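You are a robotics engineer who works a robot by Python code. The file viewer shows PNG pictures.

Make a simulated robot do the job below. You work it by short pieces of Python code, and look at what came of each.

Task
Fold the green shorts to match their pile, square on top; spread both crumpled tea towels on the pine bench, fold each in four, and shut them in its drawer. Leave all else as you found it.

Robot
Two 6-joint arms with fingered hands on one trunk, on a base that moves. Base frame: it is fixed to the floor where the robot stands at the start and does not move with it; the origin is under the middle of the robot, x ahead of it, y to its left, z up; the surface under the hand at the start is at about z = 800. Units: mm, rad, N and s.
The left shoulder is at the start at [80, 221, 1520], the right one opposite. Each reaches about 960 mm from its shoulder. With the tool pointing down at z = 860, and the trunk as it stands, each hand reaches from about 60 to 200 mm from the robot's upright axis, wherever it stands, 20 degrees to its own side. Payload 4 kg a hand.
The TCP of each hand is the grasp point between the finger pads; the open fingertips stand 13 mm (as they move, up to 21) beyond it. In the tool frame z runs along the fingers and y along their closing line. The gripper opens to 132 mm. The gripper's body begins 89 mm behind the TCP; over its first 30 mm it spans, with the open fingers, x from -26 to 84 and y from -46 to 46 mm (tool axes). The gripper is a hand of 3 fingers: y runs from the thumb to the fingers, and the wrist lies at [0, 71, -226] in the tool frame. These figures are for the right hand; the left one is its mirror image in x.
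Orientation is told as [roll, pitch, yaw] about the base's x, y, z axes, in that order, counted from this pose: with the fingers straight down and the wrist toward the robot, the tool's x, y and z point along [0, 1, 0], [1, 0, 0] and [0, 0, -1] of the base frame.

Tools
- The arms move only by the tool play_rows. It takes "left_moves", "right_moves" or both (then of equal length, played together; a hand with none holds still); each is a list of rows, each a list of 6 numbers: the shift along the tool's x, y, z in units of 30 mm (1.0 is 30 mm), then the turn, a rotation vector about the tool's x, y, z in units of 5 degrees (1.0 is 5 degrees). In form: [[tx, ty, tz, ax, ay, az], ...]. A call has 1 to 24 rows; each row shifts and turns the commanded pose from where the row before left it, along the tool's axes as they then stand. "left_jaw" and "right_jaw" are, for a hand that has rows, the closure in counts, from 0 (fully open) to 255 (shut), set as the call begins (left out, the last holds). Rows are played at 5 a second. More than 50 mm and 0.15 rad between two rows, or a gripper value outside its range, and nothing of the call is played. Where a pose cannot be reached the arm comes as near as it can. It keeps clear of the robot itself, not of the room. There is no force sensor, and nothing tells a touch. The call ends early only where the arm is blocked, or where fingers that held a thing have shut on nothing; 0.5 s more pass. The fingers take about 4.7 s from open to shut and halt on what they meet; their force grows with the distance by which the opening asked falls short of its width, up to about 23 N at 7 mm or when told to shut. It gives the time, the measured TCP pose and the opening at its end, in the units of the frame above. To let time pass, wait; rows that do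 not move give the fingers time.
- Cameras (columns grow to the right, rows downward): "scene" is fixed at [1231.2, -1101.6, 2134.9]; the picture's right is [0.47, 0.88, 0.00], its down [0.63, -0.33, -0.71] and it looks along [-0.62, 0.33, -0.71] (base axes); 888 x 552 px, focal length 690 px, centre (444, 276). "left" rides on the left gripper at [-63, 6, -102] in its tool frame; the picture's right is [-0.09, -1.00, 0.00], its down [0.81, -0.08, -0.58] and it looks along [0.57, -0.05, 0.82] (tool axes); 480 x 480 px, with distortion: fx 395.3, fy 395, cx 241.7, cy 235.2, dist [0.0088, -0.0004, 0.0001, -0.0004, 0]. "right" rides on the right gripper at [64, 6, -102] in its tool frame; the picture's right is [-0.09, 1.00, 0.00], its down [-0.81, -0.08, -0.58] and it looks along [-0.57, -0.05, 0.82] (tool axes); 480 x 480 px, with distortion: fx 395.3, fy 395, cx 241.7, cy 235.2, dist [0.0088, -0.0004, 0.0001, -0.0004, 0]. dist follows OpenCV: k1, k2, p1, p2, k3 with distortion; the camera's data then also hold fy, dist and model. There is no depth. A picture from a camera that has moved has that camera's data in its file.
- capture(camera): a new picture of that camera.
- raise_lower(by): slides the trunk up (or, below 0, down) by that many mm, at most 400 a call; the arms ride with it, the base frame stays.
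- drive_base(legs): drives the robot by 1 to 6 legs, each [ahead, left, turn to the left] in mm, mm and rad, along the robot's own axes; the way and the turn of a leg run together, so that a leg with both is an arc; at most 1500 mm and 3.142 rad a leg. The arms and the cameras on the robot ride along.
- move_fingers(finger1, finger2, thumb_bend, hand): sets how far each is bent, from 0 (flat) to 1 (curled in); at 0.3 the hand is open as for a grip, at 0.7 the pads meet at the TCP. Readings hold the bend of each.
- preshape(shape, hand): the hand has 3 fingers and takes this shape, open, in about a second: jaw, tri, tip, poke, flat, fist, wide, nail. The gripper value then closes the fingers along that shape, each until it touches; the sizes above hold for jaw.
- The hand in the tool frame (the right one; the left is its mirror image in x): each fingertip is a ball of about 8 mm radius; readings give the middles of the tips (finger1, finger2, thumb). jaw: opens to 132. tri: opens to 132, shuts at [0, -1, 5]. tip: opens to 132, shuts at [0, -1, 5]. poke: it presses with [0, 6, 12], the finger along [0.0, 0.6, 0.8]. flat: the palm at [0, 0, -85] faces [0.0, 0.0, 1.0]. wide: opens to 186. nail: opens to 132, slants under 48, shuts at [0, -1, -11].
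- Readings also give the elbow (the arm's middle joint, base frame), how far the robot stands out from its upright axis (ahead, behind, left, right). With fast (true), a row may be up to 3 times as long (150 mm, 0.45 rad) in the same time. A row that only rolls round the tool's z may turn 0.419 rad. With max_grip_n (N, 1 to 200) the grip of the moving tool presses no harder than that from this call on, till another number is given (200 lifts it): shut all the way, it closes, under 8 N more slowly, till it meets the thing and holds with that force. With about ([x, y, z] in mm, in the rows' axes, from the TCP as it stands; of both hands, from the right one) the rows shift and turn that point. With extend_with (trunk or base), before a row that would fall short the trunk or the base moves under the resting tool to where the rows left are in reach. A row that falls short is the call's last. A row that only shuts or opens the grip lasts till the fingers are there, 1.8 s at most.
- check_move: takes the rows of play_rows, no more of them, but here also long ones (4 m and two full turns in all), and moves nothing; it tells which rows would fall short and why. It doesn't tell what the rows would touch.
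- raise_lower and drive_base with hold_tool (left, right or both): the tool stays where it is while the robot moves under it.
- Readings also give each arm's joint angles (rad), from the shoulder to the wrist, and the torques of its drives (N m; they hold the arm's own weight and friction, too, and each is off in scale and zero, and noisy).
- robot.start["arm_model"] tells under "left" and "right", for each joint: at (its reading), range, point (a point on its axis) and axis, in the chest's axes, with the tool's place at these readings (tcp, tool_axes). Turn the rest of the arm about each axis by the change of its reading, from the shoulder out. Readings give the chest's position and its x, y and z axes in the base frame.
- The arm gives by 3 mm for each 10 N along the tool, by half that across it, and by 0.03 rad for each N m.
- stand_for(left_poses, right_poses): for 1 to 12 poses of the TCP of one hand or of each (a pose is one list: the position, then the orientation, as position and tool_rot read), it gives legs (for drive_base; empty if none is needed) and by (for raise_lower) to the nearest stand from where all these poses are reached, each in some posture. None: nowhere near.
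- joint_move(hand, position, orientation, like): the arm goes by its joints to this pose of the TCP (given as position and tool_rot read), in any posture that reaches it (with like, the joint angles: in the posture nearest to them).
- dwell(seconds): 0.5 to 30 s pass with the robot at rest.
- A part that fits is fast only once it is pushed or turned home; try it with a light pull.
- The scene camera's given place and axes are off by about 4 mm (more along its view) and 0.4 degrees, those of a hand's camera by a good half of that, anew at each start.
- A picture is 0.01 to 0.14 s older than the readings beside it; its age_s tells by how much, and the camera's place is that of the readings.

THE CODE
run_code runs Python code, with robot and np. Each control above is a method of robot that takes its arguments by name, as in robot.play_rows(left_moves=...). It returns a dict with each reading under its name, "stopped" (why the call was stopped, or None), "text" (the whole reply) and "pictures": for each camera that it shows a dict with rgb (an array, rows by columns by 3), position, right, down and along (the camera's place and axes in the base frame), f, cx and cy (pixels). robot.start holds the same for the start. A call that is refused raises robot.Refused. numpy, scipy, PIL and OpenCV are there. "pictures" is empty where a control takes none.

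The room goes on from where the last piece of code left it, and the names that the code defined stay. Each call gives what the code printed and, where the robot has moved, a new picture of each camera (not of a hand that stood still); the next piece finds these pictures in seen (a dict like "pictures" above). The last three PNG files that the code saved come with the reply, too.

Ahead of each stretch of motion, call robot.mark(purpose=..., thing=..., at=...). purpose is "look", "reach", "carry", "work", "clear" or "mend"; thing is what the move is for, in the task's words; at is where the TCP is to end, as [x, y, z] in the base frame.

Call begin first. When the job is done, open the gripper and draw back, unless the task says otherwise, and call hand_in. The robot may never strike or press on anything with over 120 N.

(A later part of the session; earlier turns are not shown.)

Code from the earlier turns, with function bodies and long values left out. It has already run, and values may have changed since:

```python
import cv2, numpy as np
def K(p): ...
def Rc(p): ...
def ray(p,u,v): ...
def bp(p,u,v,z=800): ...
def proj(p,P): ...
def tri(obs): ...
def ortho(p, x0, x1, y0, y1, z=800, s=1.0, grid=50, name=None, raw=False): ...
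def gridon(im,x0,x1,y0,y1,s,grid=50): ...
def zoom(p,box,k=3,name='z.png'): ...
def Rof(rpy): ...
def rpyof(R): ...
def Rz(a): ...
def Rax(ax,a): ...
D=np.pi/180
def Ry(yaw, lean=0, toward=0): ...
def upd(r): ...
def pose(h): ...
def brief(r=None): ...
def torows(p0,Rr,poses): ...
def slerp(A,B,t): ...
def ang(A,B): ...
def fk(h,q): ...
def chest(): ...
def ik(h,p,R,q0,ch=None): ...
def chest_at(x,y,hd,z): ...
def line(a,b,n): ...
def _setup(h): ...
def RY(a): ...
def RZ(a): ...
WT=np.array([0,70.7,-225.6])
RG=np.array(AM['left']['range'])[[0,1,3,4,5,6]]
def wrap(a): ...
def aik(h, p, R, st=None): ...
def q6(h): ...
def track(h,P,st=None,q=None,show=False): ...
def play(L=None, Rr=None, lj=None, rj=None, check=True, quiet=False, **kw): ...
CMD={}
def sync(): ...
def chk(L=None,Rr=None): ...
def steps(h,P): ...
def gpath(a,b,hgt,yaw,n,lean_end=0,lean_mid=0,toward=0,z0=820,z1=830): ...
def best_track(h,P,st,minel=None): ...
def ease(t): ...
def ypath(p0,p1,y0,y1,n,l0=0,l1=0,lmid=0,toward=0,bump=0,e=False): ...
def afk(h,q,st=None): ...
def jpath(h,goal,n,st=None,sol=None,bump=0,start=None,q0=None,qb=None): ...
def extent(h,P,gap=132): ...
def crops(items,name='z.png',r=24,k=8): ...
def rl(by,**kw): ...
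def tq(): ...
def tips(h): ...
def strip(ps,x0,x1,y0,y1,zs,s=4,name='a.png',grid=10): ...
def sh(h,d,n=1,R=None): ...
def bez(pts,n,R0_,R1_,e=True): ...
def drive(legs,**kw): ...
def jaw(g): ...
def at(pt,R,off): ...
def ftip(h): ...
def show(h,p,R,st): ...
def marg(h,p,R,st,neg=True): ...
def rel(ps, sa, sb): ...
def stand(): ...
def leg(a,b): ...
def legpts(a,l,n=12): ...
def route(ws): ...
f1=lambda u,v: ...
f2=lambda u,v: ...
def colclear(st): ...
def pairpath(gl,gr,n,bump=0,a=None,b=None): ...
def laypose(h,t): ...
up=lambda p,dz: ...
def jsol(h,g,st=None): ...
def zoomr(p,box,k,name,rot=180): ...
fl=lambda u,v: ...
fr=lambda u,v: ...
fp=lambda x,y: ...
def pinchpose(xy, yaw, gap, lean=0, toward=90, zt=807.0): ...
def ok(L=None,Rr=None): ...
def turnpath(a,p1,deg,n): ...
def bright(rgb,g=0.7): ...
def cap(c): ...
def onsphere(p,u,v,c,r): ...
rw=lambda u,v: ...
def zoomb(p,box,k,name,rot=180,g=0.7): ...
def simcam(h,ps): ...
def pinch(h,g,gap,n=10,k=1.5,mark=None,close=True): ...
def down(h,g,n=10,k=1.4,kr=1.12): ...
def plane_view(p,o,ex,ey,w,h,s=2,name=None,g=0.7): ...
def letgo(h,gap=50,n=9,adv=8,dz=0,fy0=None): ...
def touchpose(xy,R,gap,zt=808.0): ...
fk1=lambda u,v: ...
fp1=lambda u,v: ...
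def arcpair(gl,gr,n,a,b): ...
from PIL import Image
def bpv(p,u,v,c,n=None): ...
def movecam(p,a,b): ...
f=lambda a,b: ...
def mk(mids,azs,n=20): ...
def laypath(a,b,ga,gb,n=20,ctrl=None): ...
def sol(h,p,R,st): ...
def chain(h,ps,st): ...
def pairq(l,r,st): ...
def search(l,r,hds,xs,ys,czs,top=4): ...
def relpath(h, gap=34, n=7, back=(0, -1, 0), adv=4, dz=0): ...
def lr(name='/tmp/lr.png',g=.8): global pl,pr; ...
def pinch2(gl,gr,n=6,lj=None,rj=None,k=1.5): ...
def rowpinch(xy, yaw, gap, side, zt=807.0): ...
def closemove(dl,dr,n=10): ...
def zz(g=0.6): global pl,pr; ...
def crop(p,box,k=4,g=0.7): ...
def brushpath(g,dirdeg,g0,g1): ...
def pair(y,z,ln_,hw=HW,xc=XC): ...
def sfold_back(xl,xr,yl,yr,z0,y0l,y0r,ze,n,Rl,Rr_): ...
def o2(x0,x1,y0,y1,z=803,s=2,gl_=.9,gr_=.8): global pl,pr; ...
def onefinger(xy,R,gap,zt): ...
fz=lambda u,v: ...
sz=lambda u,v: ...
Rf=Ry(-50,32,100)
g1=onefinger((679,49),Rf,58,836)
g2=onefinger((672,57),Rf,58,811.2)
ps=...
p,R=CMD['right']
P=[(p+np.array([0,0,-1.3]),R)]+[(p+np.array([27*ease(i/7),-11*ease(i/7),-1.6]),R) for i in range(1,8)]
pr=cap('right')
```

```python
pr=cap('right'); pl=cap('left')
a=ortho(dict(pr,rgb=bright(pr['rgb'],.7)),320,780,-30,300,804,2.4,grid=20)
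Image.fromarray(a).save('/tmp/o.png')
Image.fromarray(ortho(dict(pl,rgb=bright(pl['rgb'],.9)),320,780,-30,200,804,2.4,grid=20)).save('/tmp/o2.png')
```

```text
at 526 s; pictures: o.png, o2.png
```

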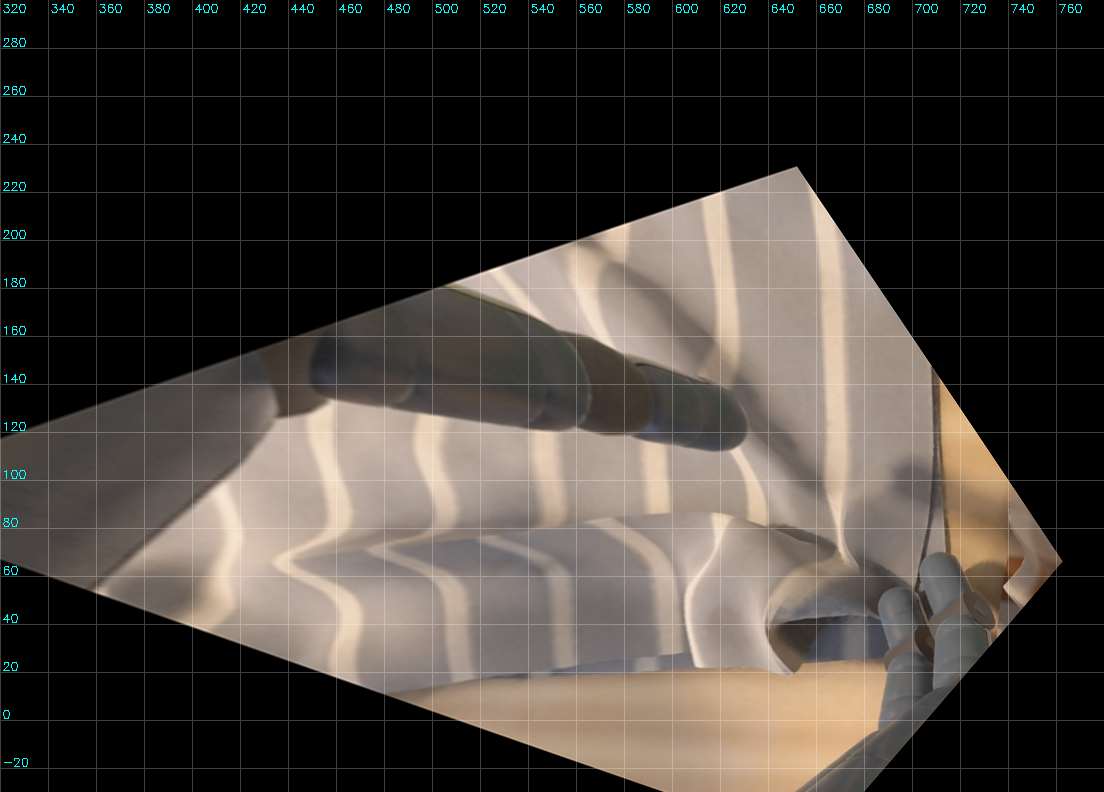

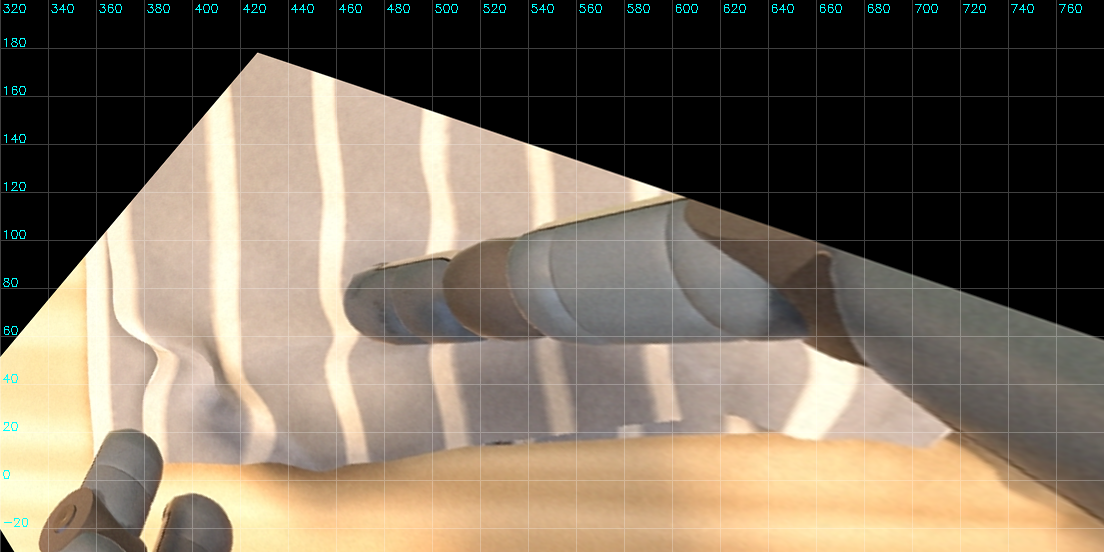

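```python
Rl=Ry(225,32,20)
gl=onefinger((389,20),Rl,50,810.6)
L=down('left',gl,10)
print(track('left',L,stand()), steps('left',L), pairq(gl,CMD['right'],stand()))
if ok(L=L):
    robot.mark(purpose='mend',thing='striped tea towel hem',at=[float(v) for v in gl[0]])
    play(L=L,quiet=True); print(tips('left'))
    dz=810.9-tips('left')[:,2].min(); print(dz)
    a,b=CMD['left'],CMD['right']
    L=[(a[0]+np.array([-19*ease(i/7),-1*ease(i/7),min(dz,0)]),a[1]) for i in range(1,8)]
    Rr=[(b[0]+np.array([10*ease(i/7),-1*ease(i/7),0.2]),b[1]) for i in range(1,8)]
    play(L,Rr)
    print(tips('left'),tips('right'))
    o2(320,780,-30,300,z=804,s=2)
    lr()
```

```text
lowest 1 [[15.5, -17.5, 5.4], [0.0, 0.0, 0.0], [45.2, 34.6, 35.5]]
(np.float64(0.5694718015700937), np.float64(0.09548115095451148), array([ 0.1,  0.1,  1. ,  1.5, -1. ,  1.5])) (np.float64(11.806075432931637), np.float64(0.04881731341086861)) (np.float64(0.5694718015700937), np.float64(0.7734434720071363), np.float64(350.08184996726806))
[[389.2  19.6 811.6]
 [404.2   1.9 817.8]
 [434.   54.6 847.5]]
-0.7269631010869944
left [394.   30.6 834.1] [  14.9   28.8 -131.1] gap 50.0 q [0.19, 0.07, 0.0, 1.02, 1.44, -1.02, 1.45]
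right [695.7  70.8 835.1] [ 17.1  27.4 -45.6] gap 58.1 q [0.04, -0.05, 0.0, 1.17, 1.62, -0.53, 1.0]
base [531.0, -480.0, 1.569] chest [527.7, -480.9, 1554.6] t 530.8
left err [ 0.2 -0.1  1.4] ang 0.003
right err [-0.5 -1.4  0.8] ang 0.007
[[371.   19.3 811.7]
 [385.3   1.3 817.1]
 [414.9  54.  846.7]] [[727.5  56.3 816.5]
 [707.6  43.5 811.9]
 [671.9  97.2 848.7]]
at 531 s; pictures: scene, right, left, o.png, lr.png
```

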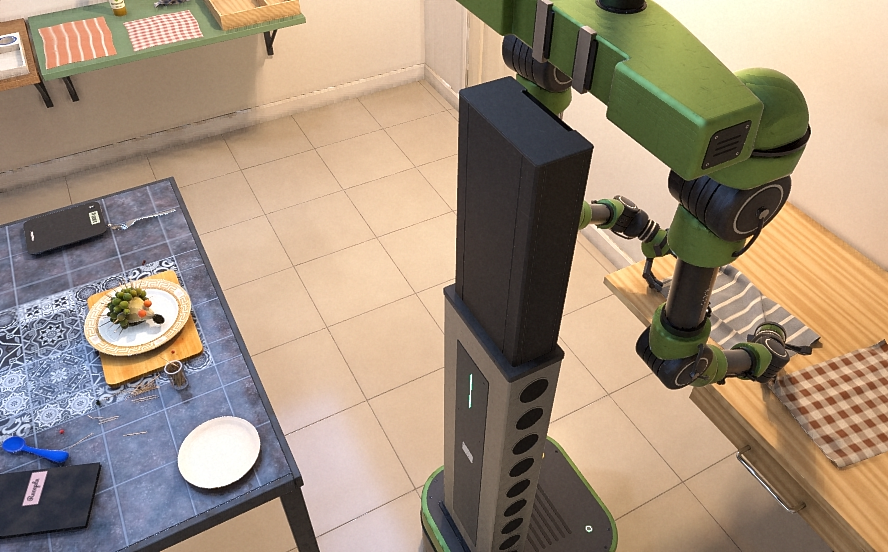

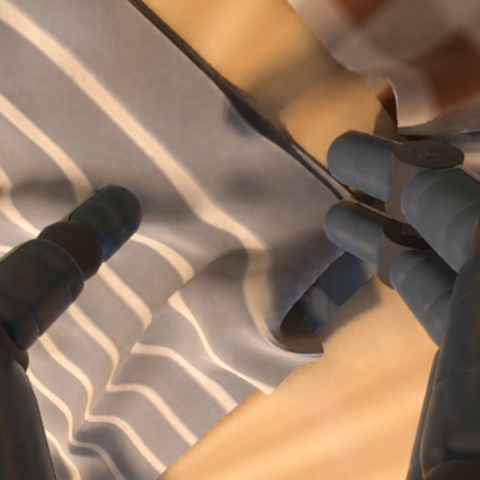

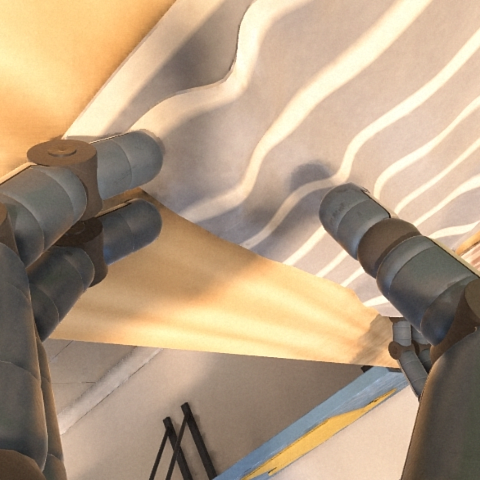

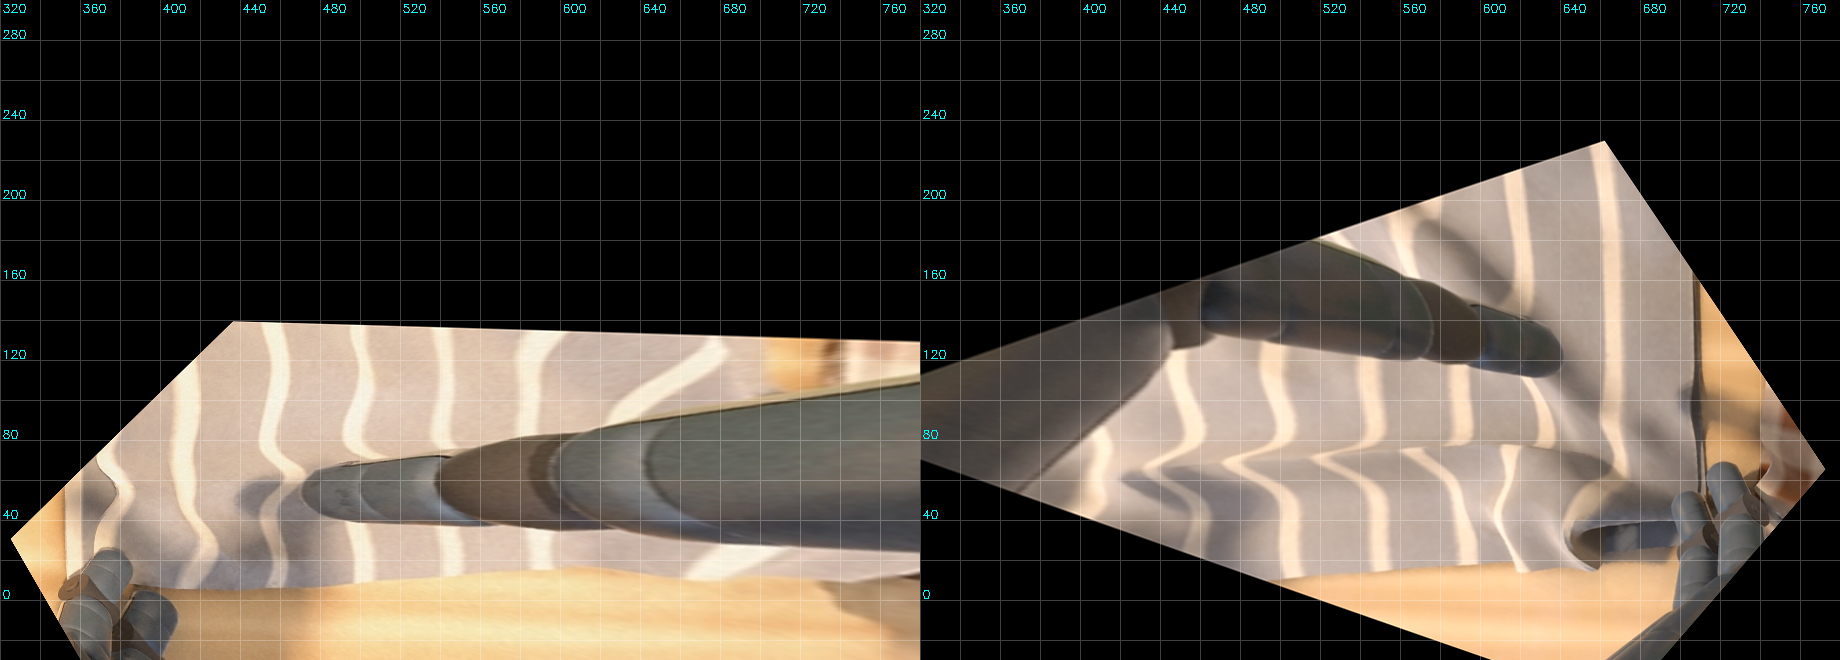

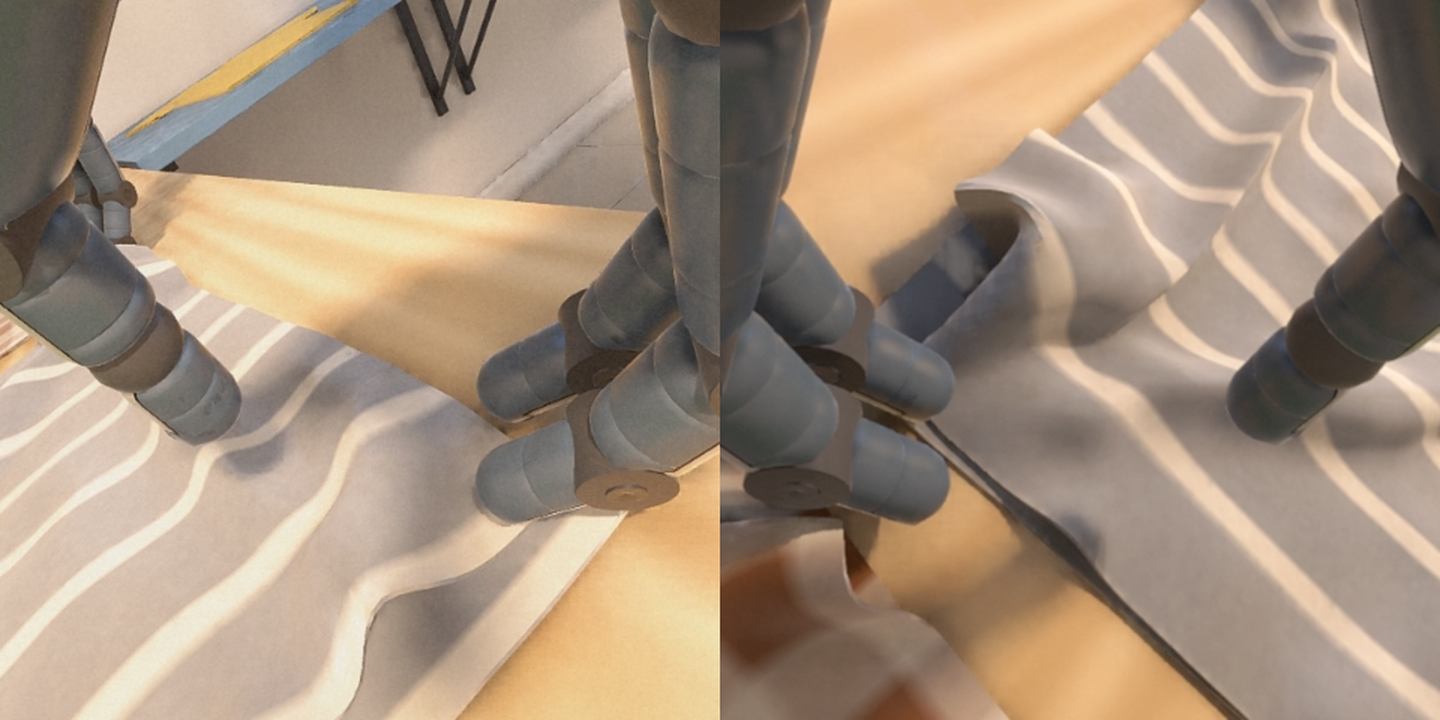

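```python
a,b=CMD['left'],CMD['right']
L=[(a[0]+np.array([-13*ease(i/5),-1*ease(i/5),-0.3]),a[1]) for i in range(1,6)]
Rr=[(b[0]+np.array([3*ease(i/5),-7*ease(i/5),0]),b[1]) for i in range(1,6)]
robot.mark(purpose='mend',thing='striped tea towel hem',at=[float(v) for v in L[-1][0]])
play(L,Rr)
print(tips('left'),tips('right'))
o2(320,780,-30,200,z=804,s=2)
lr()
```

```text
left [381.1  29.1 833.5] [  14.8   28.7 -131.1] gap 50.8 q [0.23, 0.08, 0.0, 1.01, 1.43, -1.05, 1.44]
right [698.8  63.6 835.2] [ 17.1  27.4 -45.6] gap 58.1 q [0.05, -0.07, 0.0, 1.19, 1.62, -0.54, 1.0]
base [531.0, -480.0, 1.569] chest [527.8, -481.0, 1554.6] t 532.5
left err [ 0.3 -0.6  1.1] ang 0.002
right err [-0.4 -1.6  0.9] ang 0.007
[[356.5  17.4 810. ]
 [372.4  -0.3 816.5]
 [402.1  52.6 846. ]] [[730.6  49.1 816.6]
 [711.9  36.6 811. ]
 [675.   90.  848.8]]
at 532 s; pictures: scene, right, left, o.png, lr.png
```

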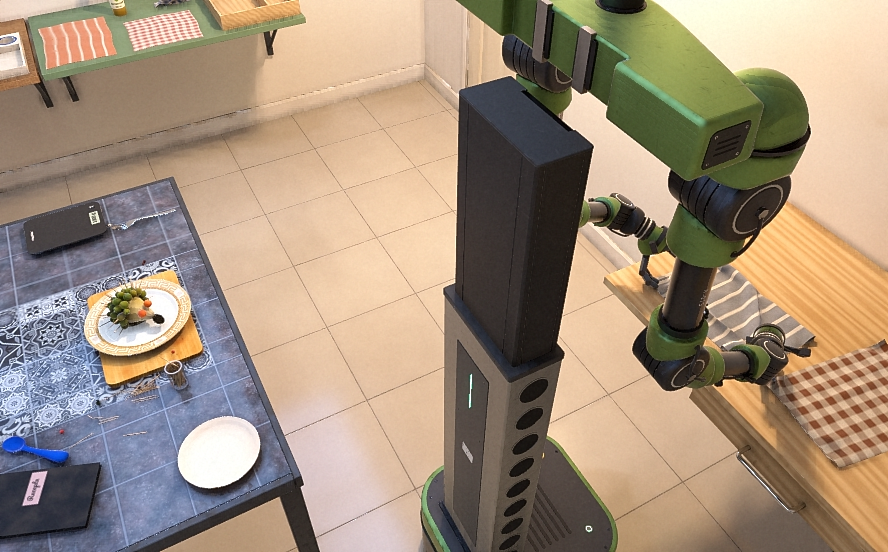

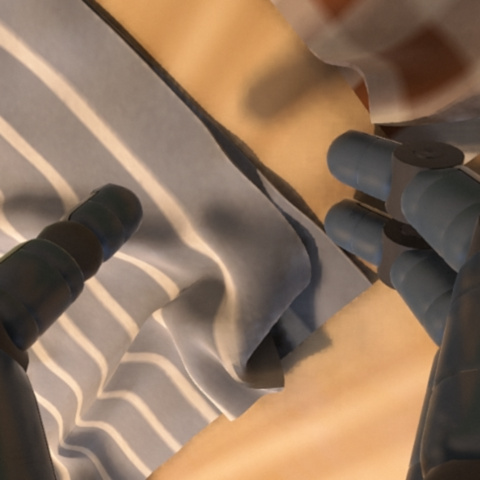

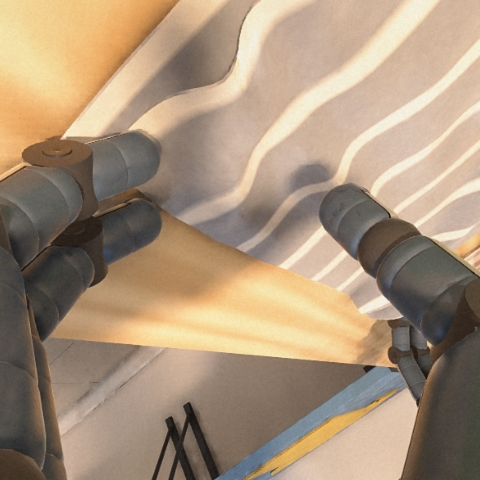

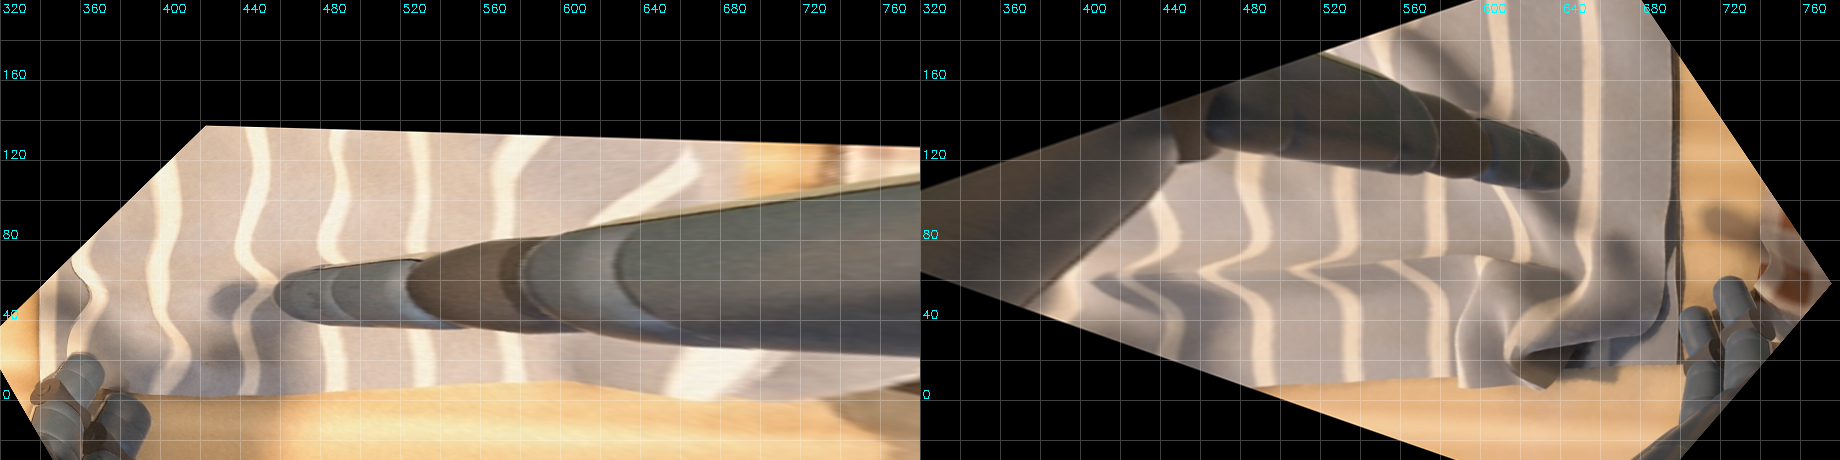

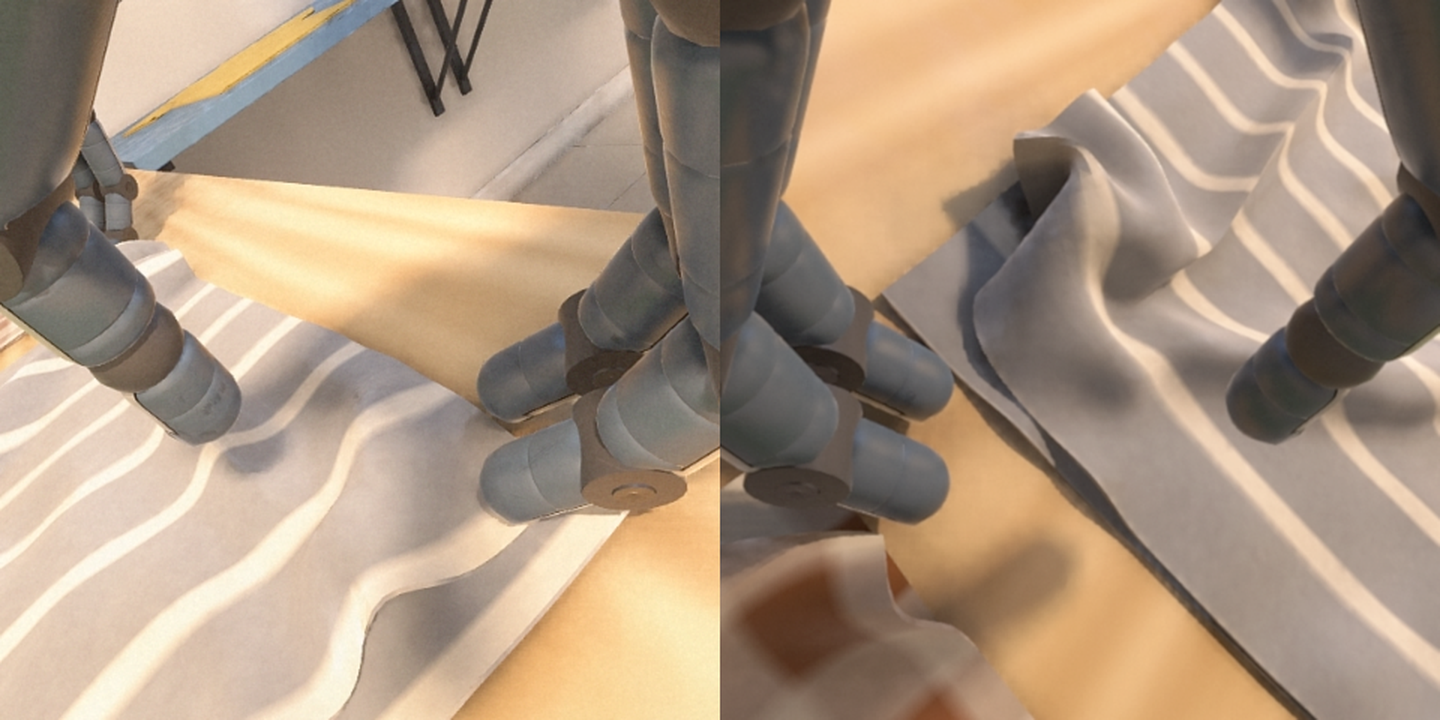

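```python
print(RG)
def keyp(side,psi,e,hw=100):
    K=[(150,815,25),(5,815,25),(-15,800,50),(-130,940,40),(0,965,5),(120,820,-35)]
    return [(np.array([e+f,side*hw,z]),Ry(side*psi,ln,0)) for f,z,ln in K]
def dense(K,n=8):
    P=[K[0]]
    for a,b in zip(K,K[1:]): P+=[(a[0]+(b[0]-a[0])*i/n,slerp(a[1],b[1],i/n)) for i in range(1,n+1)]
    return P
res=[]
for psi in(-20,0,20,160,180):
  for e in(330,400,470,540):
    for cz in(1300,1380,1460,1540):
        st=(0,0,0,cz); P=dense(keyp(1,psi,e),5); Q=dense(keyp(-1,psi,e),5)
        for o in aik('left',*P[0],st):
            if o[1]<0: continue
            m,j,q=track('left',P,st,o[0])
            if m>0.05:
                d=min(pairq(a,b,st)[2] for a,b in zip(P[::5],Q[::5]))
                res.append((round(m,2),round(j,2),round(d),psi,e,cz,np.round(o[0],1).tolist(),np.round(q,1).tolist()))
res.sort(reverse=True)
for r_ in res[:40]: print(*r_)
```

```text
[[-1.9  1.9]
 [-1.2  2.2]
 [ 0.   2.6]
 [-2.9  2.9]
 [-2.   2. ]
 [-3.   3. ]]
0.1 0.39 200 180 400 1460 [-0.4, -0.1, 1.5, -0.9, -0.4, -2.2] [-0.2, 0.4, 1.0, -0.0, -1.3, -2.9]
0.07 0.43 200 180 470 1380 [-0.3, 0.0, 1.6, -0.5, -0.6, -2.6] [-0.2, 0.6, 0.9, -0.0, -1.4, -2.9]
at 532 s; pictures: none, as the robot has not moved
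```

```python
print(WT)
for psi in(0,25,155,180):
    for e,cz in((400,1460),(470,1380)):
        print('psi',psi,e,cz)
        for p,R in keyp(1,psi,e): print('   ',p,show('left',p,R,(0,0,0,cz)))
```

```text
[   0.    70.7 -225.6]
psi 0 400 1460
    [550 100 815] [([-0.3, 0.2, 1.3, 0.1, -1.8, 0.3], 0.22)]
    [405 100 815] [([-0.4, -0.2, 1.7, 0.1, -1.8, 0.4], 0.18)]
    [385 100 800] [([-0.6, -0.4, 1.8, -0.1, -1.2, 0.6], 0.74)]
    [270 100 940] [([-0.9, -0.6, 2.4, -0.0, -1.8, 0.9], 0.19)]
    [400 100 965] []
    [520 100 820] []
psi 0 470 1380
    [620 100 815] [([-0.2, 0.4, 1.3, 0.1, -1.9, 0.2], 0.07)]
    [475 100 815] [([-0.3, 0.0, 1.8, 0.1, -2.1, 0.4], -0.05)]
    [455 100 800] [([-0.5, -0.3, 1.9, -0.1, -1.5, 0.5], 0.51)]
    [340 100 940] [([-0.6, -0.4, 2.5, -0.0, -2.1, 0.6], -0.09)]
    [470 100 965] []
    [590 100 820] []
psi 25 400 1460
    [550 100 815] [([-0.2, 0.2, 1.4, 0.3, -1.7, 0.6], 0.33), ([-0.2, 0.2, 1.4, -2.8, 1.7, -2.5], 0.04)]
    [405 100 815] [([-0.3, -0.2, 1.8, 0.3, -1.7, 0.7], 0.33), ([-0.3, -0.2, 1.8, -2.8, 1.7, -2.4], 0.05)]
    [385 100 800] [([-0.5, -0.5, 1.8, 0.2, -1.0, 0.7], 0.7), ([-0.5, -0.5, 1.8, -3.0, 1.0, -2.4], -0.11)]
    [270 100 940] [([-0.8, -0.7, 2.4, 0.2, -1.5, 1.1], 0.17), ([-0.8, -0.7, 2.4, -3.0, 1.5, -2.0], -0.11)]
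    [400 100 965] []
    [520 100 820] []
psi 25 470 1380
    [620 100 815] [([-0.2, 0.4, 1.3, 0.3, -1.8, 0.6], 0.17), ([-0.2, 0.4, 1.3, -2.8, 1.8, -2.5], 0.04)]
    [475 100 815] [([-0.2, -0.0, 1.8, 0.3, -1.9, 0.7], 0.08), ([-0.2, -0.0, 1.8, -2.8, 1.9, -2.4], 0.06)]
    [455 100 800] [([-0.4, -0.3, 2.0, 0.2, -1.3, 0.7], 0.61), ([-0.4, -0.3, 2.0, -3.0, 1.3, -2.5], -0.09)]
    [340 100 940] [([-0.5, -0.5, 2.5, 0.2, -1.9, 0.9], 0.05), ([-0.5, -0.5, 2.5, -2.9, 1.9, -2.2], -0.05)]
    [470 100 965] []
    [590 100 820] []
psi 155 400 1460
    [550 100 815] [([-0.3, -0.1, 1.5, 0.1, -0.3, 2.8], 0.15)]
    [405 100 815] [([-0.5, -0.5, 1.8, -0.6, -0.3, -2.7], 0.31), ([-0.5, -0.5, 1.8, 2.6, 0.3, 0.4], 0.31)]
    [385 100 800] [([-0.8, -0.5, 1.5, -2.3, -0.7, -1.0], 0.58), ([-0.8, -0.5, 1.5, 0.9, 0.7, 2.1], 0.67)]
    [270 100 940] [([-1.6, -0.8, 2.2, -1.4, -1.3, -1.7], 0.25), ([-1.6, -0.8, 2.2, 1.7, 1.3, 1.4], 0.25), ([1.5, -1.2, 2.2, 1.3, -1.6, 0.6], -0.1), ([1.5, -1.2, 2.2, -1.9, 1.6, -2.5], -0.1)]
    [400 100 965] [([-0.4, -0.3, 2.3, 0.0, -1.2, 3.1], -0.06)]
    [520 100 820] [([-0.2, 0.4, 1.0, 0.3, -1.3, 2.9], 0.09), ([-0.2, 0.4, 1.0, -2.9, 1.3, -0.2], -0.01)]
psi 155 470 1380
    [620 100 815] [([-0.2, 0.0, 1.6, 0.1, -0.5, 2.8], 0.21), ([-0.2, 0.0, 1.6, -3.0, 0.5, -0.4], -0.14)]
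    [475 100 815] [([-0.4, -0.3, 2.0, -0.1, -0.5, 3.0], -0.04)]
    [455 100 800] [([-0.5, -0.5, 1.8, -2.3, -0.3, -1.1], 0.53), ([-0.5, -0.5, 1.8, 0.8, 0.3, 2.0], 0.69)]
    [340 100 940] [([-0.9, -0.8, 2.4, -1.1, -0.7, -2.2], 0.15), ([-0.9, -0.8, 2.4, 2.0, 0.7, 0.9], 0.15)]
    [470 100 965] [([-0.3, -0.0, 2.3, 0.1, -1.5, 3.0], -0.0)]
    [590 100 820] [([-0.2, 0.6, 0.9, 0.3, -1.4, 2.9], 0.08), ([-0.2, 0.6, 0.9, -2.9, 1.4, -0.2], -0.01)]
psi 180 400 1460
    [550 100 815] [([-0.4, -0.1, 1.5, -0.9, -0.4, -2.2], 0.84), ([-0.4, -0.1, 1.5, 2.3, 0.4, 1.0], 0.59)]
    [405 100 815] [([-0.6, -0.4, 1.8, -1.1, -0.6, -1.8], 0.73), ([-0.6, -0.4, 1.8, 2.0, 0.6, 1.3], 0.73)]
    [385 100 800] [([-0.9, -0.4, 1.4, -1.9, -1.1, -0.9], 0.72), ([-0.9, -0.4, 1.4, 1.2, 1.1, 2.2], 0.72)]
    [270 100 940] [([-1.6, -0.7, 2.1, -1.4, -1.6, -1.4], 0.22), ([-1.6, -0.7, 2.1, 1.8, 1.6, 1.7], 0.22), ([1.5, -1.3, 2.1, 1.5, -1.4, 0.9], -0.15), ([1.5, -1.3, 2.1, -1.7, 1.4, -2.3], -0.15)]
    [400 100 965] [([-0.5, -0.3, 2.2, -0.4, -1.3, -2.7], 0.32), ([-0.5, -0.3, 2.2, 2.8, 1.3, 0.5], 0.07)]
    [520 100 820] [([-0.2, 0.4, 1.0, -0.0, -1.3, -2.9], 0.1)]
psi 180 470 1380
    [620 100 815] [([-0.3, 0.0, 1.6, -0.5, -0.6, -2.6], 0.45), ([-0.3, 0.0, 1.6, 2.6, 0.6, 0.6], 0.25)]
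    [475 100 815] [([-0.5, -0.3, 1.9, -0.7, -0.7, -2.3], 0.64), ([-0.5, -0.3, 1.9, 2.4, 0.7, 0.8], 0.45)]
    [455 100 800] [([-0.7, -0.4, 1.7, -1.9, -0.7, -1.1], 0.73), ([-0.7, -0.4, 1.7, 1.2, 0.7, 2.0], 0.73)]
    [340 100 940] [([-1.1, -0.7, 2.4, -1.3, -1.1, -1.8], 0.19), ([-1.1, -0.7, 2.4, 1.8, 1.1, 1.4], 0.19)]
    [470 100 965] [([-0.4, -0.0, 2.3, -0.3, -1.5, -2.8], 0.16), ([-0.4, -0.0, 2.3, 2.9, 1.5, 0.3], -0.01)]
    [590 100 820] [([-0.2, 0.6, 0.9, -0.0, -1.4, -2.9], 0.07)]
at 532 s; pictures: none, as the robot has not moved
```

```python
def flipR(side,tw,roll,th,lean=52):
    # robot frame; start: fingers point ahead/inward, finger pair beneath; th = how far the hand has been turned back (deg)
    Rs=Ry(180-side*tw,lean,-side*tw)@Rax([0,0,1],side*roll*D)
    return Rax([0,1,0],th*D)@Rs
def keyq(side,tw,roll,e,hw=100,the=85):
    K=[(150,815,28),(5,815,28),(-15,800,0),(-125,940,12),(0,965,48),(120,820,the)]
    return [(np.array([e+f,side*hw,z]),flipR(side,tw,roll,th)) for f,z,th in K]
print(flipR(1,30,0,0)[:,2],flipR(1,30,0,85)[:,2],flipR(1,30,0,0)[:,1])
res=[]
for tw in(0,15,30,45):
 for roll in(-20,0,20):
  for e in(400,470,540):
    for cz in(1300,1380,1460,1540):
        st=(0,0,0,cz); P=dense(keyq(1,tw,roll,e),6); Q=dense(keyq(-1,tw,roll,e),6)
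        for o in aik('left',*P[0],st):
            if o[1]<0: continue
            m,j,q=track('left',P,st,o[0])
            if m>0.1:
                res.append((round(min(m,0.35)-0.3*j,2),round(m,2),round(j,2),tw,roll,e,cz,np.round(o[0],1).tolist(),np.round(q,1).tolist()))
res.sort(reverse=True)
for r_ in res[:25]: print(*r_)
print('q7>0'); 
for r_ in [r for r in res if r[-1][5]>1.2][:15]: print(*r_)
```

```text
[ 0.7 -0.4 -0.6] [-0.6 -0.4 -0.7] [-0.5  0.3 -0.8]
0.15 0.26 0.36 45 -20 400 1460 [0.0, -0.0, 1.4, -1.9, 0.7, -0.9] [0.0, 0.4, 0.8, -2.5, 1.3, 0.0]
0.13 0.24 0.35 30 20 400 1460 [0.0, -0.0, 1.4, 1.3, -0.8, 1.7] [0.0, 0.4, 0.9, 0.8, -1.3, 2.6]
0.13 0.24 0.35 30 20 400 1460 [0.0, -0.0, 1.4, -1.9, 0.8, -1.5] [0.0, 0.4, 0.9, -2.4, 1.3, -0.5]
0.13 0.23 0.33 0 -20 400 1460 [-0.4, -0.1, 1.5, -1.0, -0.7, -1.7] [-0.3, 0.4, 1.0, -0.2, -1.4, -2.5]
0.12 0.23 0.38 15 -20 400 1460 [-0.3, -0.1, 1.5, -0.5, -0.4, -2.2] [-0.2, 0.4, 1.0, 0.0, -1.3, -2.7]
0.11 0.22 0.4 45 0 400 1460 [0.1, 0.0, 1.3, -1.8, 0.9, -1.3] [0.1, 0.5, 0.7, -2.3, 1.3, -0.4]
0.09 0.17 0.29 45 20 400 1380 [0.1, 0.0, 1.5, 1.3, -1.2, 1.8] [0.1, 0.4, 1.0, 1.0, -1.5, 2.6]
0.09 0.17 0.29 45 20 400 1380 [0.1, 0.0, 1.5, -1.8, 1.2, -1.4] [0.1, 0.4, 1.0, -2.1, 1.5, -0.5]
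0.06 0.18 0.39 45 -20 470 1380 [0.0, 0.1, 1.4, -2.2, 0.8, -0.6] [0.0, 0.6, 0.7, -2.6, 1.3, 0.1]
0.06 0.17 0.36 0 -20 470 1380 [-0.4, 0.1, 1.6, -0.8, -0.8, -2.1] [-0.2, 0.6, 0.9, -0.2, -1.5, -2.6]
0.05 0.18 0.42 45 0 470 1380 [0.1, 0.2, 1.3, -1.9, 0.9, -1.0] [0.1, 0.7, 0.7, -2.3, 1.3, -0.3]
0.05 0.17 0.4 45 0 400 1460 [0.1, 0.0, 1.3, 1.4, -0.9, 1.8] [0.1, 0.5, 0.7, 0.8, -1.3, 2.8]
0.05 0.16 0.38 30 20 470 1380 [0.0, 0.1, 1.5, 1.1, -0.9, 1.9] [0.0, 0.6, 0.8, 0.8, -1.4, 2.7]
0.05 0.16 0.38 30 20 470 1380 [0.0, 0.1, 1.5, -2.0, 0.9, -1.2] [0.0, 0.6, 0.8, -2.4, 1.4, -0.5]
0.05 0.13 0.27 45 0 400 1380 [0.1, -0.0, 1.6, -1.9, 1.0, -1.0] [0.1, 0.4, 1.1, -2.3, 1.5, -0.2]
0.02 0.14 0.39 30 0 470 1380 [-0.0, 0.1, 1.5, -2.3, 0.7, -0.7] [-0.0, 0.6, 0.9, -2.6, 1.4, -0.1]
0.01 0.1 0.31 0 0 400 1460 [-0.4, -0.1, 1.5, -0.8, -0.5, -2.2] [-0.2, 0.4, 1.0, -0.0, -1.3, -2.9]
-0.0 0.11 0.36 15 -20 470 1380 [-0.2, 0.0, 1.6, -0.3, -0.6, -2.5] [-0.2, 0.6, 0.9, 0.0, -1.4, -2.7]
-0.12 0.2 1.06 30 0 400 1460 [-0.0, -0.1, 1.4, -2.0, 0.5, -1.1] [-0.0, 0.4, 1.0, -2.6, 1.3, -0.1]
q7>0
0.13 0.24 0.35 30 20 400 1460 [0.0, -0.0, 1.4, 1.3, -0.8, 1.7] [0.0, 0.4, 0.9, 0.8, -1.3, 2.6]
0.09 0.17 0.29 45 20 400 1380 [0.1, 0.0, 1.5, 1.3, -1.2, 1.8] [0.1, 0.4, 1.0, 1.0, -1.5, 2.6]
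0.05 0.17 0.4 45 0 400 1460 [0.1, 0.0, 1.3, 1.4, -0.9, 1.8] [0.1, 0.5, 0.7, 0.8, -1.3, 2.8]
0.05 0.16 0.38 30 20 470 1380 [0.0, 0.1, 1.5, 1.1, -0.9, 1.9] [0.0, 0.6, 0.8, 0.8, -1.4, 2.7]
at 532 s; pictures: none, as the robot has not moved
```

```python
res=[]
for tw in(20,28,36):
 for roll in(10,20,30):
  for e in(350,380,410):
    for cz in(1410,1440,1470):
        st=(0,0,0,cz); P=dense(keyq(1,tw,roll,e),8)
        for o in aik('left',*P[0],st):
            if o[1]<0 or o[0][5]<0 or o[0][4]>0: continue
            m,j,q=track('left',P,st,o[0])
            qn=sol('left',*P[24],st)
            if m>0.1 and qn is not None:
                res.append((round(min(m,0.35)-0.3*j,2),round(m,2),round(j,2),tw,roll,e,cz,np.round(qn[0],1).tolist(),np.round(q,1).tolist()))
res.sort(reverse=True)
for r_ in res[:15]: print(*r_)
for tw,roll in((28,20),(20,30),(20,20),(36,20)):
    R=flipR(1,tw,roll,0); print(tw,roll,np.round(R.T,2).tolist(), np.round(flipR(1,tw,roll,85).T,2).tolist())
```

```text
0.21 0.29 0.29 36 20 410 1440 [0.4, -0.9, 2.2, 1.5, -1.2, 1.3] [0.1, 0.5, 0.8, 0.9, -1.4, 2.5]
0.18 0.26 0.28 36 20 380 1470 [0.7, -0.9, 2.1, 1.5, -1.5, 1.1] [0.1, 0.4, 0.8, 0.9, -1.3, 2.5]
0.18 0.26 0.25 36 30 380 1440 [0.7, -0.9, 2.2, 1.4, -1.6, 1.1] [0.1, 0.4, 0.9, 1.0, -1.5, 2.4]
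0.17 0.25 0.28 28 30 410 1440 [0.2, -0.9, 2.2, 1.5, -1.0, 1.2] [0.0, 0.5, 0.9, 0.8, -1.4, 2.5]
0.16 0.26 0.31 28 20 410 1470 [0.1, -0.9, 2.1, 1.7, -0.8, 1.1] [0.0, 0.5, 0.7, 0.8, -1.3, 2.6]
0.15 0.23 0.26 28 20 410 1440 [0.1, -0.9, 2.2, 1.6, -0.8, 1.2] [0.0, 0.4, 0.9, 0.7, -1.3, 2.7]
0.15 0.23 0.25 36 20 380 1440 [0.7, -0.9, 2.2, 1.5, -1.5, 1.2] [0.1, 0.4, 1.0, 0.9, -1.4, 2.6]
0.14 0.23 0.29 36 10 380 1470 [0.6, -0.9, 2.1, 1.5, -1.4, 1.2] [0.0, 0.4, 0.9, 0.8, -1.3, 2.7]
0.14 0.22 0.26 36 30 410 1410 [0.4, -0.8, 2.3, 1.4, -1.4, 1.3] [0.1, 0.5, 0.9, 1.0, -1.5, 2.4]
0.13 0.23 0.31 36 30 380 1470 [0.7, -0.9, 2.1, 1.4, -1.6, 1.0] [0.1, 0.5, 0.7, 1.0, -1.4, 2.3]
0.13 0.21 0.27 28 30 380 1470 [0.4, -0.9, 2.2, 1.5, -1.2, 1.0] [0.0, 0.4, 0.9, 0.8, -1.4, 2.4]
0.13 0.2 0.24 36 20 410 1410 [0.4, -0.9, 2.3, 1.5, -1.2, 1.4] [0.1, 0.4, 1.0, 0.9, -1.4, 2.6]
0.12 0.21 0.32 36 30 410 1440 [0.4, -0.8, 2.2, 1.4, -1.4, 1.2] [0.1, 0.5, 0.7, 1.0, -1.4, 2.3]
0.12 0.2 0.27 36 10 410 1440 [0.3, -0.9, 2.2, 1.6, -1.1, 1.4] [0.0, 0.4, 0.9, 0.8, -1.3, 2.7]
0.12 0.18 0.22 36 30 380 1410 [0.7, -0.9, 2.3, 1.4, -1.6, 1.2] [0.1, 0.4, 1.1, 1.0, -1.5, 2.5]
28 20 [[-0.63, -0.73, -0.27], [-0.35, 0.57, -0.74], [0.7, -0.37, -0.62]] [[-0.32, -0.73, 0.6], [-0.77, 0.57, 0.28], [-0.55, -0.37, -0.75]]
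20 30 [[-0.59, -0.71, -0.39], [-0.33, 0.65, -0.68], [0.74, -0.27, -0.62]] [[-0.44, -0.71, 0.55], [-0.71, 0.65, 0.27], [-0.55, -0.27, -0.79]]
20 20 [[-0.52, -0.81, -0.27], [-0.43, 0.52, -0.74], [0.74, -0.27, -0.62]] [[-0.31, -0.81, 0.49], [-0.77, 0.52, 0.36], [-0.55, -0.27, -0.79]]
36 20 [[-0.72, -0.64, -0.27], [-0.27, 0.62, -0.74], [0.64, -0.46, -0.62]] [[-0.33, -0.64, 0.7], [-0.76, 0.62, 0.2], [-0.56, -0.46, -0.69]]
at 532 s; pictures: none, as the robot has not moved
```

```python
def keyq(side,tw,roll,e,hw=98,the=88):
    K=[(150,815,25),(5,815,25),(-12,795,0),(-50,1000,27),(-10,985,42),(50,915,67),(120,820,the)]
    return [(np.array([e+f,side*hw,z]),flipR(side,tw,roll,th)) for f,z,th in K]
res=[]
for tw in(0,8,16):
 for roll in(-20,-10,0):
  for e in(370,400,430):
    for cz in(1420,1450,1480):
        st=(0,0,0,cz); P=dense(keyq(1,tw,roll,e),8); Q=dense(keyq(-1,tw,roll,e),8)
        for o in aik('left',*P[0],st):
            if o[1]<0 or o[0][4]>0: continue
            m,j,q=track('left',P,st,o[0])
            if m>0.1:
                d=min(pairq(a,b,st)[2] for a,b in zip(P[::8],Q[::8]))
                res.append((round(min(m,0.35)-0.3*j,2),round(m,2),round(j,2),round(d),tw,roll,e,cz,np.round(sol('left',*P[16],st)[0],1).tolist(),np.round(sol('left',*P[24],st)[0],1).tolist(),np.round(q,1).tolist()))
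res.sort(reverse=True)
for r_ in res[:18]: print(*r_)
for tw,roll in((0,-10),(8,-10),(16,-20),(8,-20)):
    R=flipR(1,tw,roll,0); print(tw,roll,np.round(R.T*100).tolist())
```

```text
0.18 0.24 0.21 148 0 -20 400 1480 [-1.0, -0.3, 1.3, -1.8, -1.3, -0.6] [-0.9, -0.5, 2.3, -1.0, -1.3, -1.8] [-0.3, 0.5, 0.8, -0.2, -1.3, -2.5]
0.17 0.23 0.2 171 0 -10 400 1480 [-1.0, -0.3, 1.3, -1.9, -1.2, -0.7] [-0.9, -0.6, 2.3, -1.0, -1.2, -1.9] [-0.3, 0.5, 0.8, -0.1, -1.3, -2.7]
0.16 0.22 0.19 148 0 -20 370 1480 [-1.2, -0.4, 1.3, -1.7, -1.4, -0.7] [-1.0, -0.6, 2.4, -1.1, -1.4, -1.7] [-0.3, 0.4, 0.9, -0.2, -1.4, -2.5]
0.15 0.2 0.19 171 0 -10 370 1480 [-1.2, -0.4, 1.3, -1.8, -1.4, -0.8] [-1.0, -0.6, 2.4, -1.0, -1.3, -1.8] [-0.3, 0.4, 1.0, -0.1, -1.3, -2.7]
0.14 0.2 0.19 209 8 -20 400 1480 [-0.9, -0.4, 1.3, -1.9, -1.1, -0.6] [-0.8, -0.6, 2.4, -0.9, -1.1, -1.9] [-0.2, 0.5, 0.8, -0.1, -1.3, -2.6]
0.13 0.2 0.22 148 0 -20 430 1450 [-0.9, -0.3, 1.4, -1.8, -1.2, -0.7] [-0.8, -0.4, 2.4, -0.9, -1.3, -2.0] [-0.3, 0.6, 0.7, -0.2, -1.3, -2.5]
0.13 0.19 0.2 225 8 -10 400 1480 [-0.9, -0.4, 1.3, -2.1, -1.0, -0.6] [-0.8, -0.6, 2.4, -0.8, -0.9, -2.0] [-0.2, 0.5, 0.9, 0.0, -1.3, -2.8]
0.12 0.18 0.21 171 0 -10 430 1450 [-0.9, -0.4, 1.4, -1.9, -1.1, -0.8] [-0.8, -0.5, 2.4, -0.9, -1.2, -2.1] [-0.2, 0.6, 0.8, -0.1, -1.3, -2.7]
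0.12 0.18 0.18 209 8 -20 370 1480 [-1.1, -0.4, 1.3, -1.8, -1.3, -0.6] [-0.9, -0.7, 2.4, -1.0, -1.2, -1.7] [-0.2, 0.4, 1.0, -0.1, -1.4, -2.6]
0.11 0.18 0.24 252 16 -20 400 1480 [-0.8, -0.4, 1.3, -2.2, -0.9, -0.4] [-0.6, -0.7, 2.4, -0.7, -0.8, -2.0] [-0.2, 0.5, 0.8, 0.1, -1.3, -2.7]
0.11 0.17 0.18 225 8 -10 370 1480 [-1.1, -0.4, 1.3, -1.9, -1.2, -0.7] [-0.9, -0.7, 2.4, -0.9, -1.0, -1.9] [-0.2, 0.4, 1.0, 0.0, -1.3, -2.8]
0.11 0.16 0.17 148 0 -20 400 1450 [-1.0, -0.4, 1.4, -1.7, -1.3, -0.7] [-0.9, -0.5, 2.4, -1.0, -1.4, -1.9] [-0.3, 0.5, 0.9, -0.2, -1.4, -2.6]
0.1 0.16 0.21 209 8 -20 430 1450 [-0.8, -0.4, 1.4, -2.0, -1.0, -0.6] [-0.7, -0.5, 2.4, -0.8, -1.1, -2.1] [-0.2, 0.6, 0.8, -0.1, -1.3, -2.6]
0.1 0.15 0.17 171 0 -10 400 1450 [-1.0, -0.4, 1.4, -1.8, -1.2, -0.8] [-0.9, -0.5, 2.4, -0.9, -1.2, -2.0] [-0.3, 0.5, 1.0, -0.1, -1.4, -2.7]
0.09 0.15 0.2 252 16 -20 370 1480 [-1.0, -0.5, 1.3, -2.0, -1.1, -0.5] [-0.8, -0.7, 2.4, -0.8, -0.9, -1.9] [-0.2, 0.4, 1.0, 0.1, -1.3, -2.7]
0.08 0.15 0.24 225 8 -10 430 1450 [-0.7, -0.4, 1.4, -2.2, -0.9, -0.7] [-0.6, -0.5, 2.4, -0.7, -0.9, -2.3] [-0.2, 0.6, 0.8, 0.0, -1.3, -2.8]
0.08 0.13 0.17 148 0 -20 370 1450 [-1.2, -0.4, 1.4, -1.7, -1.4, -0.7] [-1.0, -0.6, 2.4, -1.1, -1.5, -1.8] [-0.3, 0.4, 1.1, -0.2, -1.5, -2.6]
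0.07 0.13 0.18 148 0 -20 430 1420 [-0.9, -0.4, 1.5, -1.8, -1.2, -0.8] [-0.8, -0.4, 2.4, -0.9, -1.4, -2.1] [-0.3, 0.6, 0.9, -0.2, -1.5, -2.6]
0 -10 [[11.0, -98.0, 14.0], [-61.0, -17.0, -78.0], [79.0, 0.0, -62.0]]
8 -10 [[-3.0, -99.0, 14.0], [-62.0, -9.0, -78.0], [78.0, -11.0, -62.0]]
16 -20 [[-6.0, -96.0, 27.0], [-65.0, -17.0, -74.0], [76.0, -22.0, -62.0]]
8 -20 [[8.0, -96.0, 27.0], [-62.0, -26.0, -74.0], [78.0, -11.0, -62.0]]
at 532 s; pictures: none, as the robot has not moved
```

```python
def FR(side,th,hd=90): return RZ(hd*D)@flipR(side,8,-10,th)
stC=(848,-487,90,1480); st0=stand()
hovL=(np.array([752,55,900.]),FR(1,25)); hovR=(np.array([948,30,900.]),FR(-1,25))
gL=rel(hovL,stC,st0); gR=rel(hovR,stC,st0); print(gL[0],gR[0])
for h,g in(('left',gL),('right',gR)): print(show(h,*g,st0), [ (np.round(o[0],1).tolist(),round(o[1],2)) for o in aik(h,*g,st0)])
def solidx(h,g,st):
    so=aik(h,*g,st); return [i for i,o in enumerate(so) if o[0][4]<0 and o[1]>0][0]
upL=[up(CMD['left'],z) for z in(6,22,48)]; upR=[up(CMD['right'],z) for z in(6,22,48)]
L=upL+jpath('left',gL,21,st0,sol=solidx('left',gL,st0),start=upL[-1],bump=30)
Rr=upR+jpath('right',gR,21,st0,sol=solidx('right',gR,st0),start=upR[-1],bump=30)
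print(steps('left',L),steps('right',Rr),extent('left',L[3:],50),extent('right',Rr[3:],50))
for a,b in zip(L,Rr): print(a[0].round(),b[0].round(),np.round(pairq(a,b,st0),1))
```

```text
[432.3  58.1 974.6] [628.3  32.9 974.6]
[([-0.3, -0.2, 1.8, -0.6, -0.5, -2.3], 0.68), ([-0.3, -0.2, 1.8, 2.5, 0.5, 0.8], 0.33)] [([-0.3, -0.2, 1.8, -0.6, -0.5, -2.3], np.float64(0.68)), ([-0.3, -0.2, 1.8, 2.5, 0.5, 0.8], np.float64(0.33))]
[([-0.4, -0.2, 1.8, -0.6, -0.5, -2.3], 0.72), ([-0.4, -0.2, 1.8, 2.5, 0.5, 0.9], 0.36)] [([-0.4, -0.2, 1.8, -0.6, -0.5, -2.3], np.float64(0.72)), ([-0.4, -0.2, 1.8, 2.5, 0.5, 0.9], np.float64(0.36))]
(np.float64(28.71745584471658), np.float64(0.3315484549049955)) (np.float64(29.68460779983316), np.float64(0.3146283743872198)) (array([ 234., -106.,  845.]), array([ 523.,  159., 1144.])) (array([ 515., -132.,  857.]), array([ 796.,  137., 1146.]))
[381.  30. 838.] [699.  65. 840.] [  0.6   0.9 395.2]
[381.  30. 854.] [699.  65. 856.] [  0.7   1.  395.2]
[381.  30. 880.] [699.  65. 882.] [  0.9   1.  395.2]
[370.  37. 876.] [708.  71. 892.] [  0.9   1.  387.5]
[358.  47. 875.] [716.  79. 904.] [  1.    1.  379.8]
[347.  58. 879.] [722.  88. 921.] [  1.    1.  372.1]
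[337.  72. 887.] [724.  97. 941.] [  1.    1.  364.3]
[331.  87. 901.] [721. 106. 964.] [  1.    1.  356.3]
[330. 102. 919.] [713. 114. 989.] [  1.    1.  329.1]
[336. 116. 940.] [ 698.  119. 1013.] [  1.    0.9 288.3]
[348. 126. 962.] [ 677.  121. 1034.] [  1.    0.9 248.9]
[367. 132. 983.] [ 653.  118. 1051.] [  1.    0.9 214.8]
[ 390.  132. 1000.] [ 627.  111. 1061.] [  1.    0.9 189.2]
[ 415.  127. 1012.] [ 601.  101. 1064.] [  0.9   0.8 174.8]
[ 438.  117. 1017.] [ 580.   88. 1060.] [  0.9   0.8 172.5]
[ 458.  105. 1015.] [ 563.   74. 1050.] [  0.9   0.8 181.7]
[ 472.   91. 1009.] [ 554.   61. 1037.] [  0.9   0.8 200.3]
[ 480.   78. 1000.] [ 552.   49. 1021.] [  0.9   0.8 225. ]
[480.  68. 990.] [ 557.   40. 1006.] [  0.9   0.8 252.3]
[475.  60. 981.] [567.  34. 993.] [  0.8   0.8 248.7]
[467.  56. 975.] [581.  30. 983.] [  0.8   0.8 242.6]
[456.  54. 971.] [596.  30. 977.] [  0.8   0.8 236.6]
[444.  55. 971.] [613.  31. 974.] [  0.8   0.8 230.9]
[432.  58. 975.] [628.  33. 975.] [  0.7   0.7 225.5]
at 532 s; pictures: none, as the robot has not moved
```

```python
def bow(P,dx,dz,k=1.9):
    n=len(P); return [(p+np.array([dx*np.sin(np.pi*((i+1)/n)**k),0,dz*np.sin(np.pi*((i+1)/n)**0.5)]),R) for i,(p,R) in enumerate(P)]
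L=upL+bow(jpath('left',gL,21,st0,sol=solidx('left',gL,st0),start=upL[-1]),-55,45)
Rr=upR+bow(jpath('right',gR,21,st0,sol=solidx('right',gR,st0),start=upR[-1]),55,25)
print(steps('left',L),steps('right',Rr),extent('left',L[3:],50),extent('right',Rr[3:],50))
print(track('left',L,st0),track('right',Rr,st0))
print(min(np.linalg.norm(a[0]-b[0]) for a,b in zip(L,Rr)),min(pairq(a,b,st0)[2] for a,b in zip(L,Rr)))
t=robot.check_move(left_moves=torows(*CMD['left'],L),right_moves=torows(*CMD['right'],Rr))['text']; print(t)
```

```text
(np.float64(26.0), np.float64(0.3315484549049955)) (np.float64(26.0), np.float64(0.3146283743872198)) (array([ 234., -106.,  869.]), array([ 472.,  159., 1144.])) (array([ 568., -132.,  868.]), array([ 803.,  137., 1144.]))
(np.float64(0.5904820049759348), np.float64(0.2658235043440041), array([-0.3, -0.2,  1.8, -0.6, -0.5, -2.3])) (np.float64(0.7168178159123673), np.float64(0.25375148787336554), array([-0.4, -0.2,  1.8, -0.6, -0.5, -2.3]))
183.9548871452916 225.52765765500487
every row is in reach
left fingertips at the last pose, as now bent (base frame): [[424.0, 30.0, 955.0], [448.0, 31.0, 958.0], [430.0, 90.0, 987.0]]
right fingertips at the last pose, as now bent (base frame): [[636.0, 0.0, 954.0], [613.0, 1.0, 957.0], [631.0, 67.0, 989.0]]
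at 532 s; pictures: scene
```

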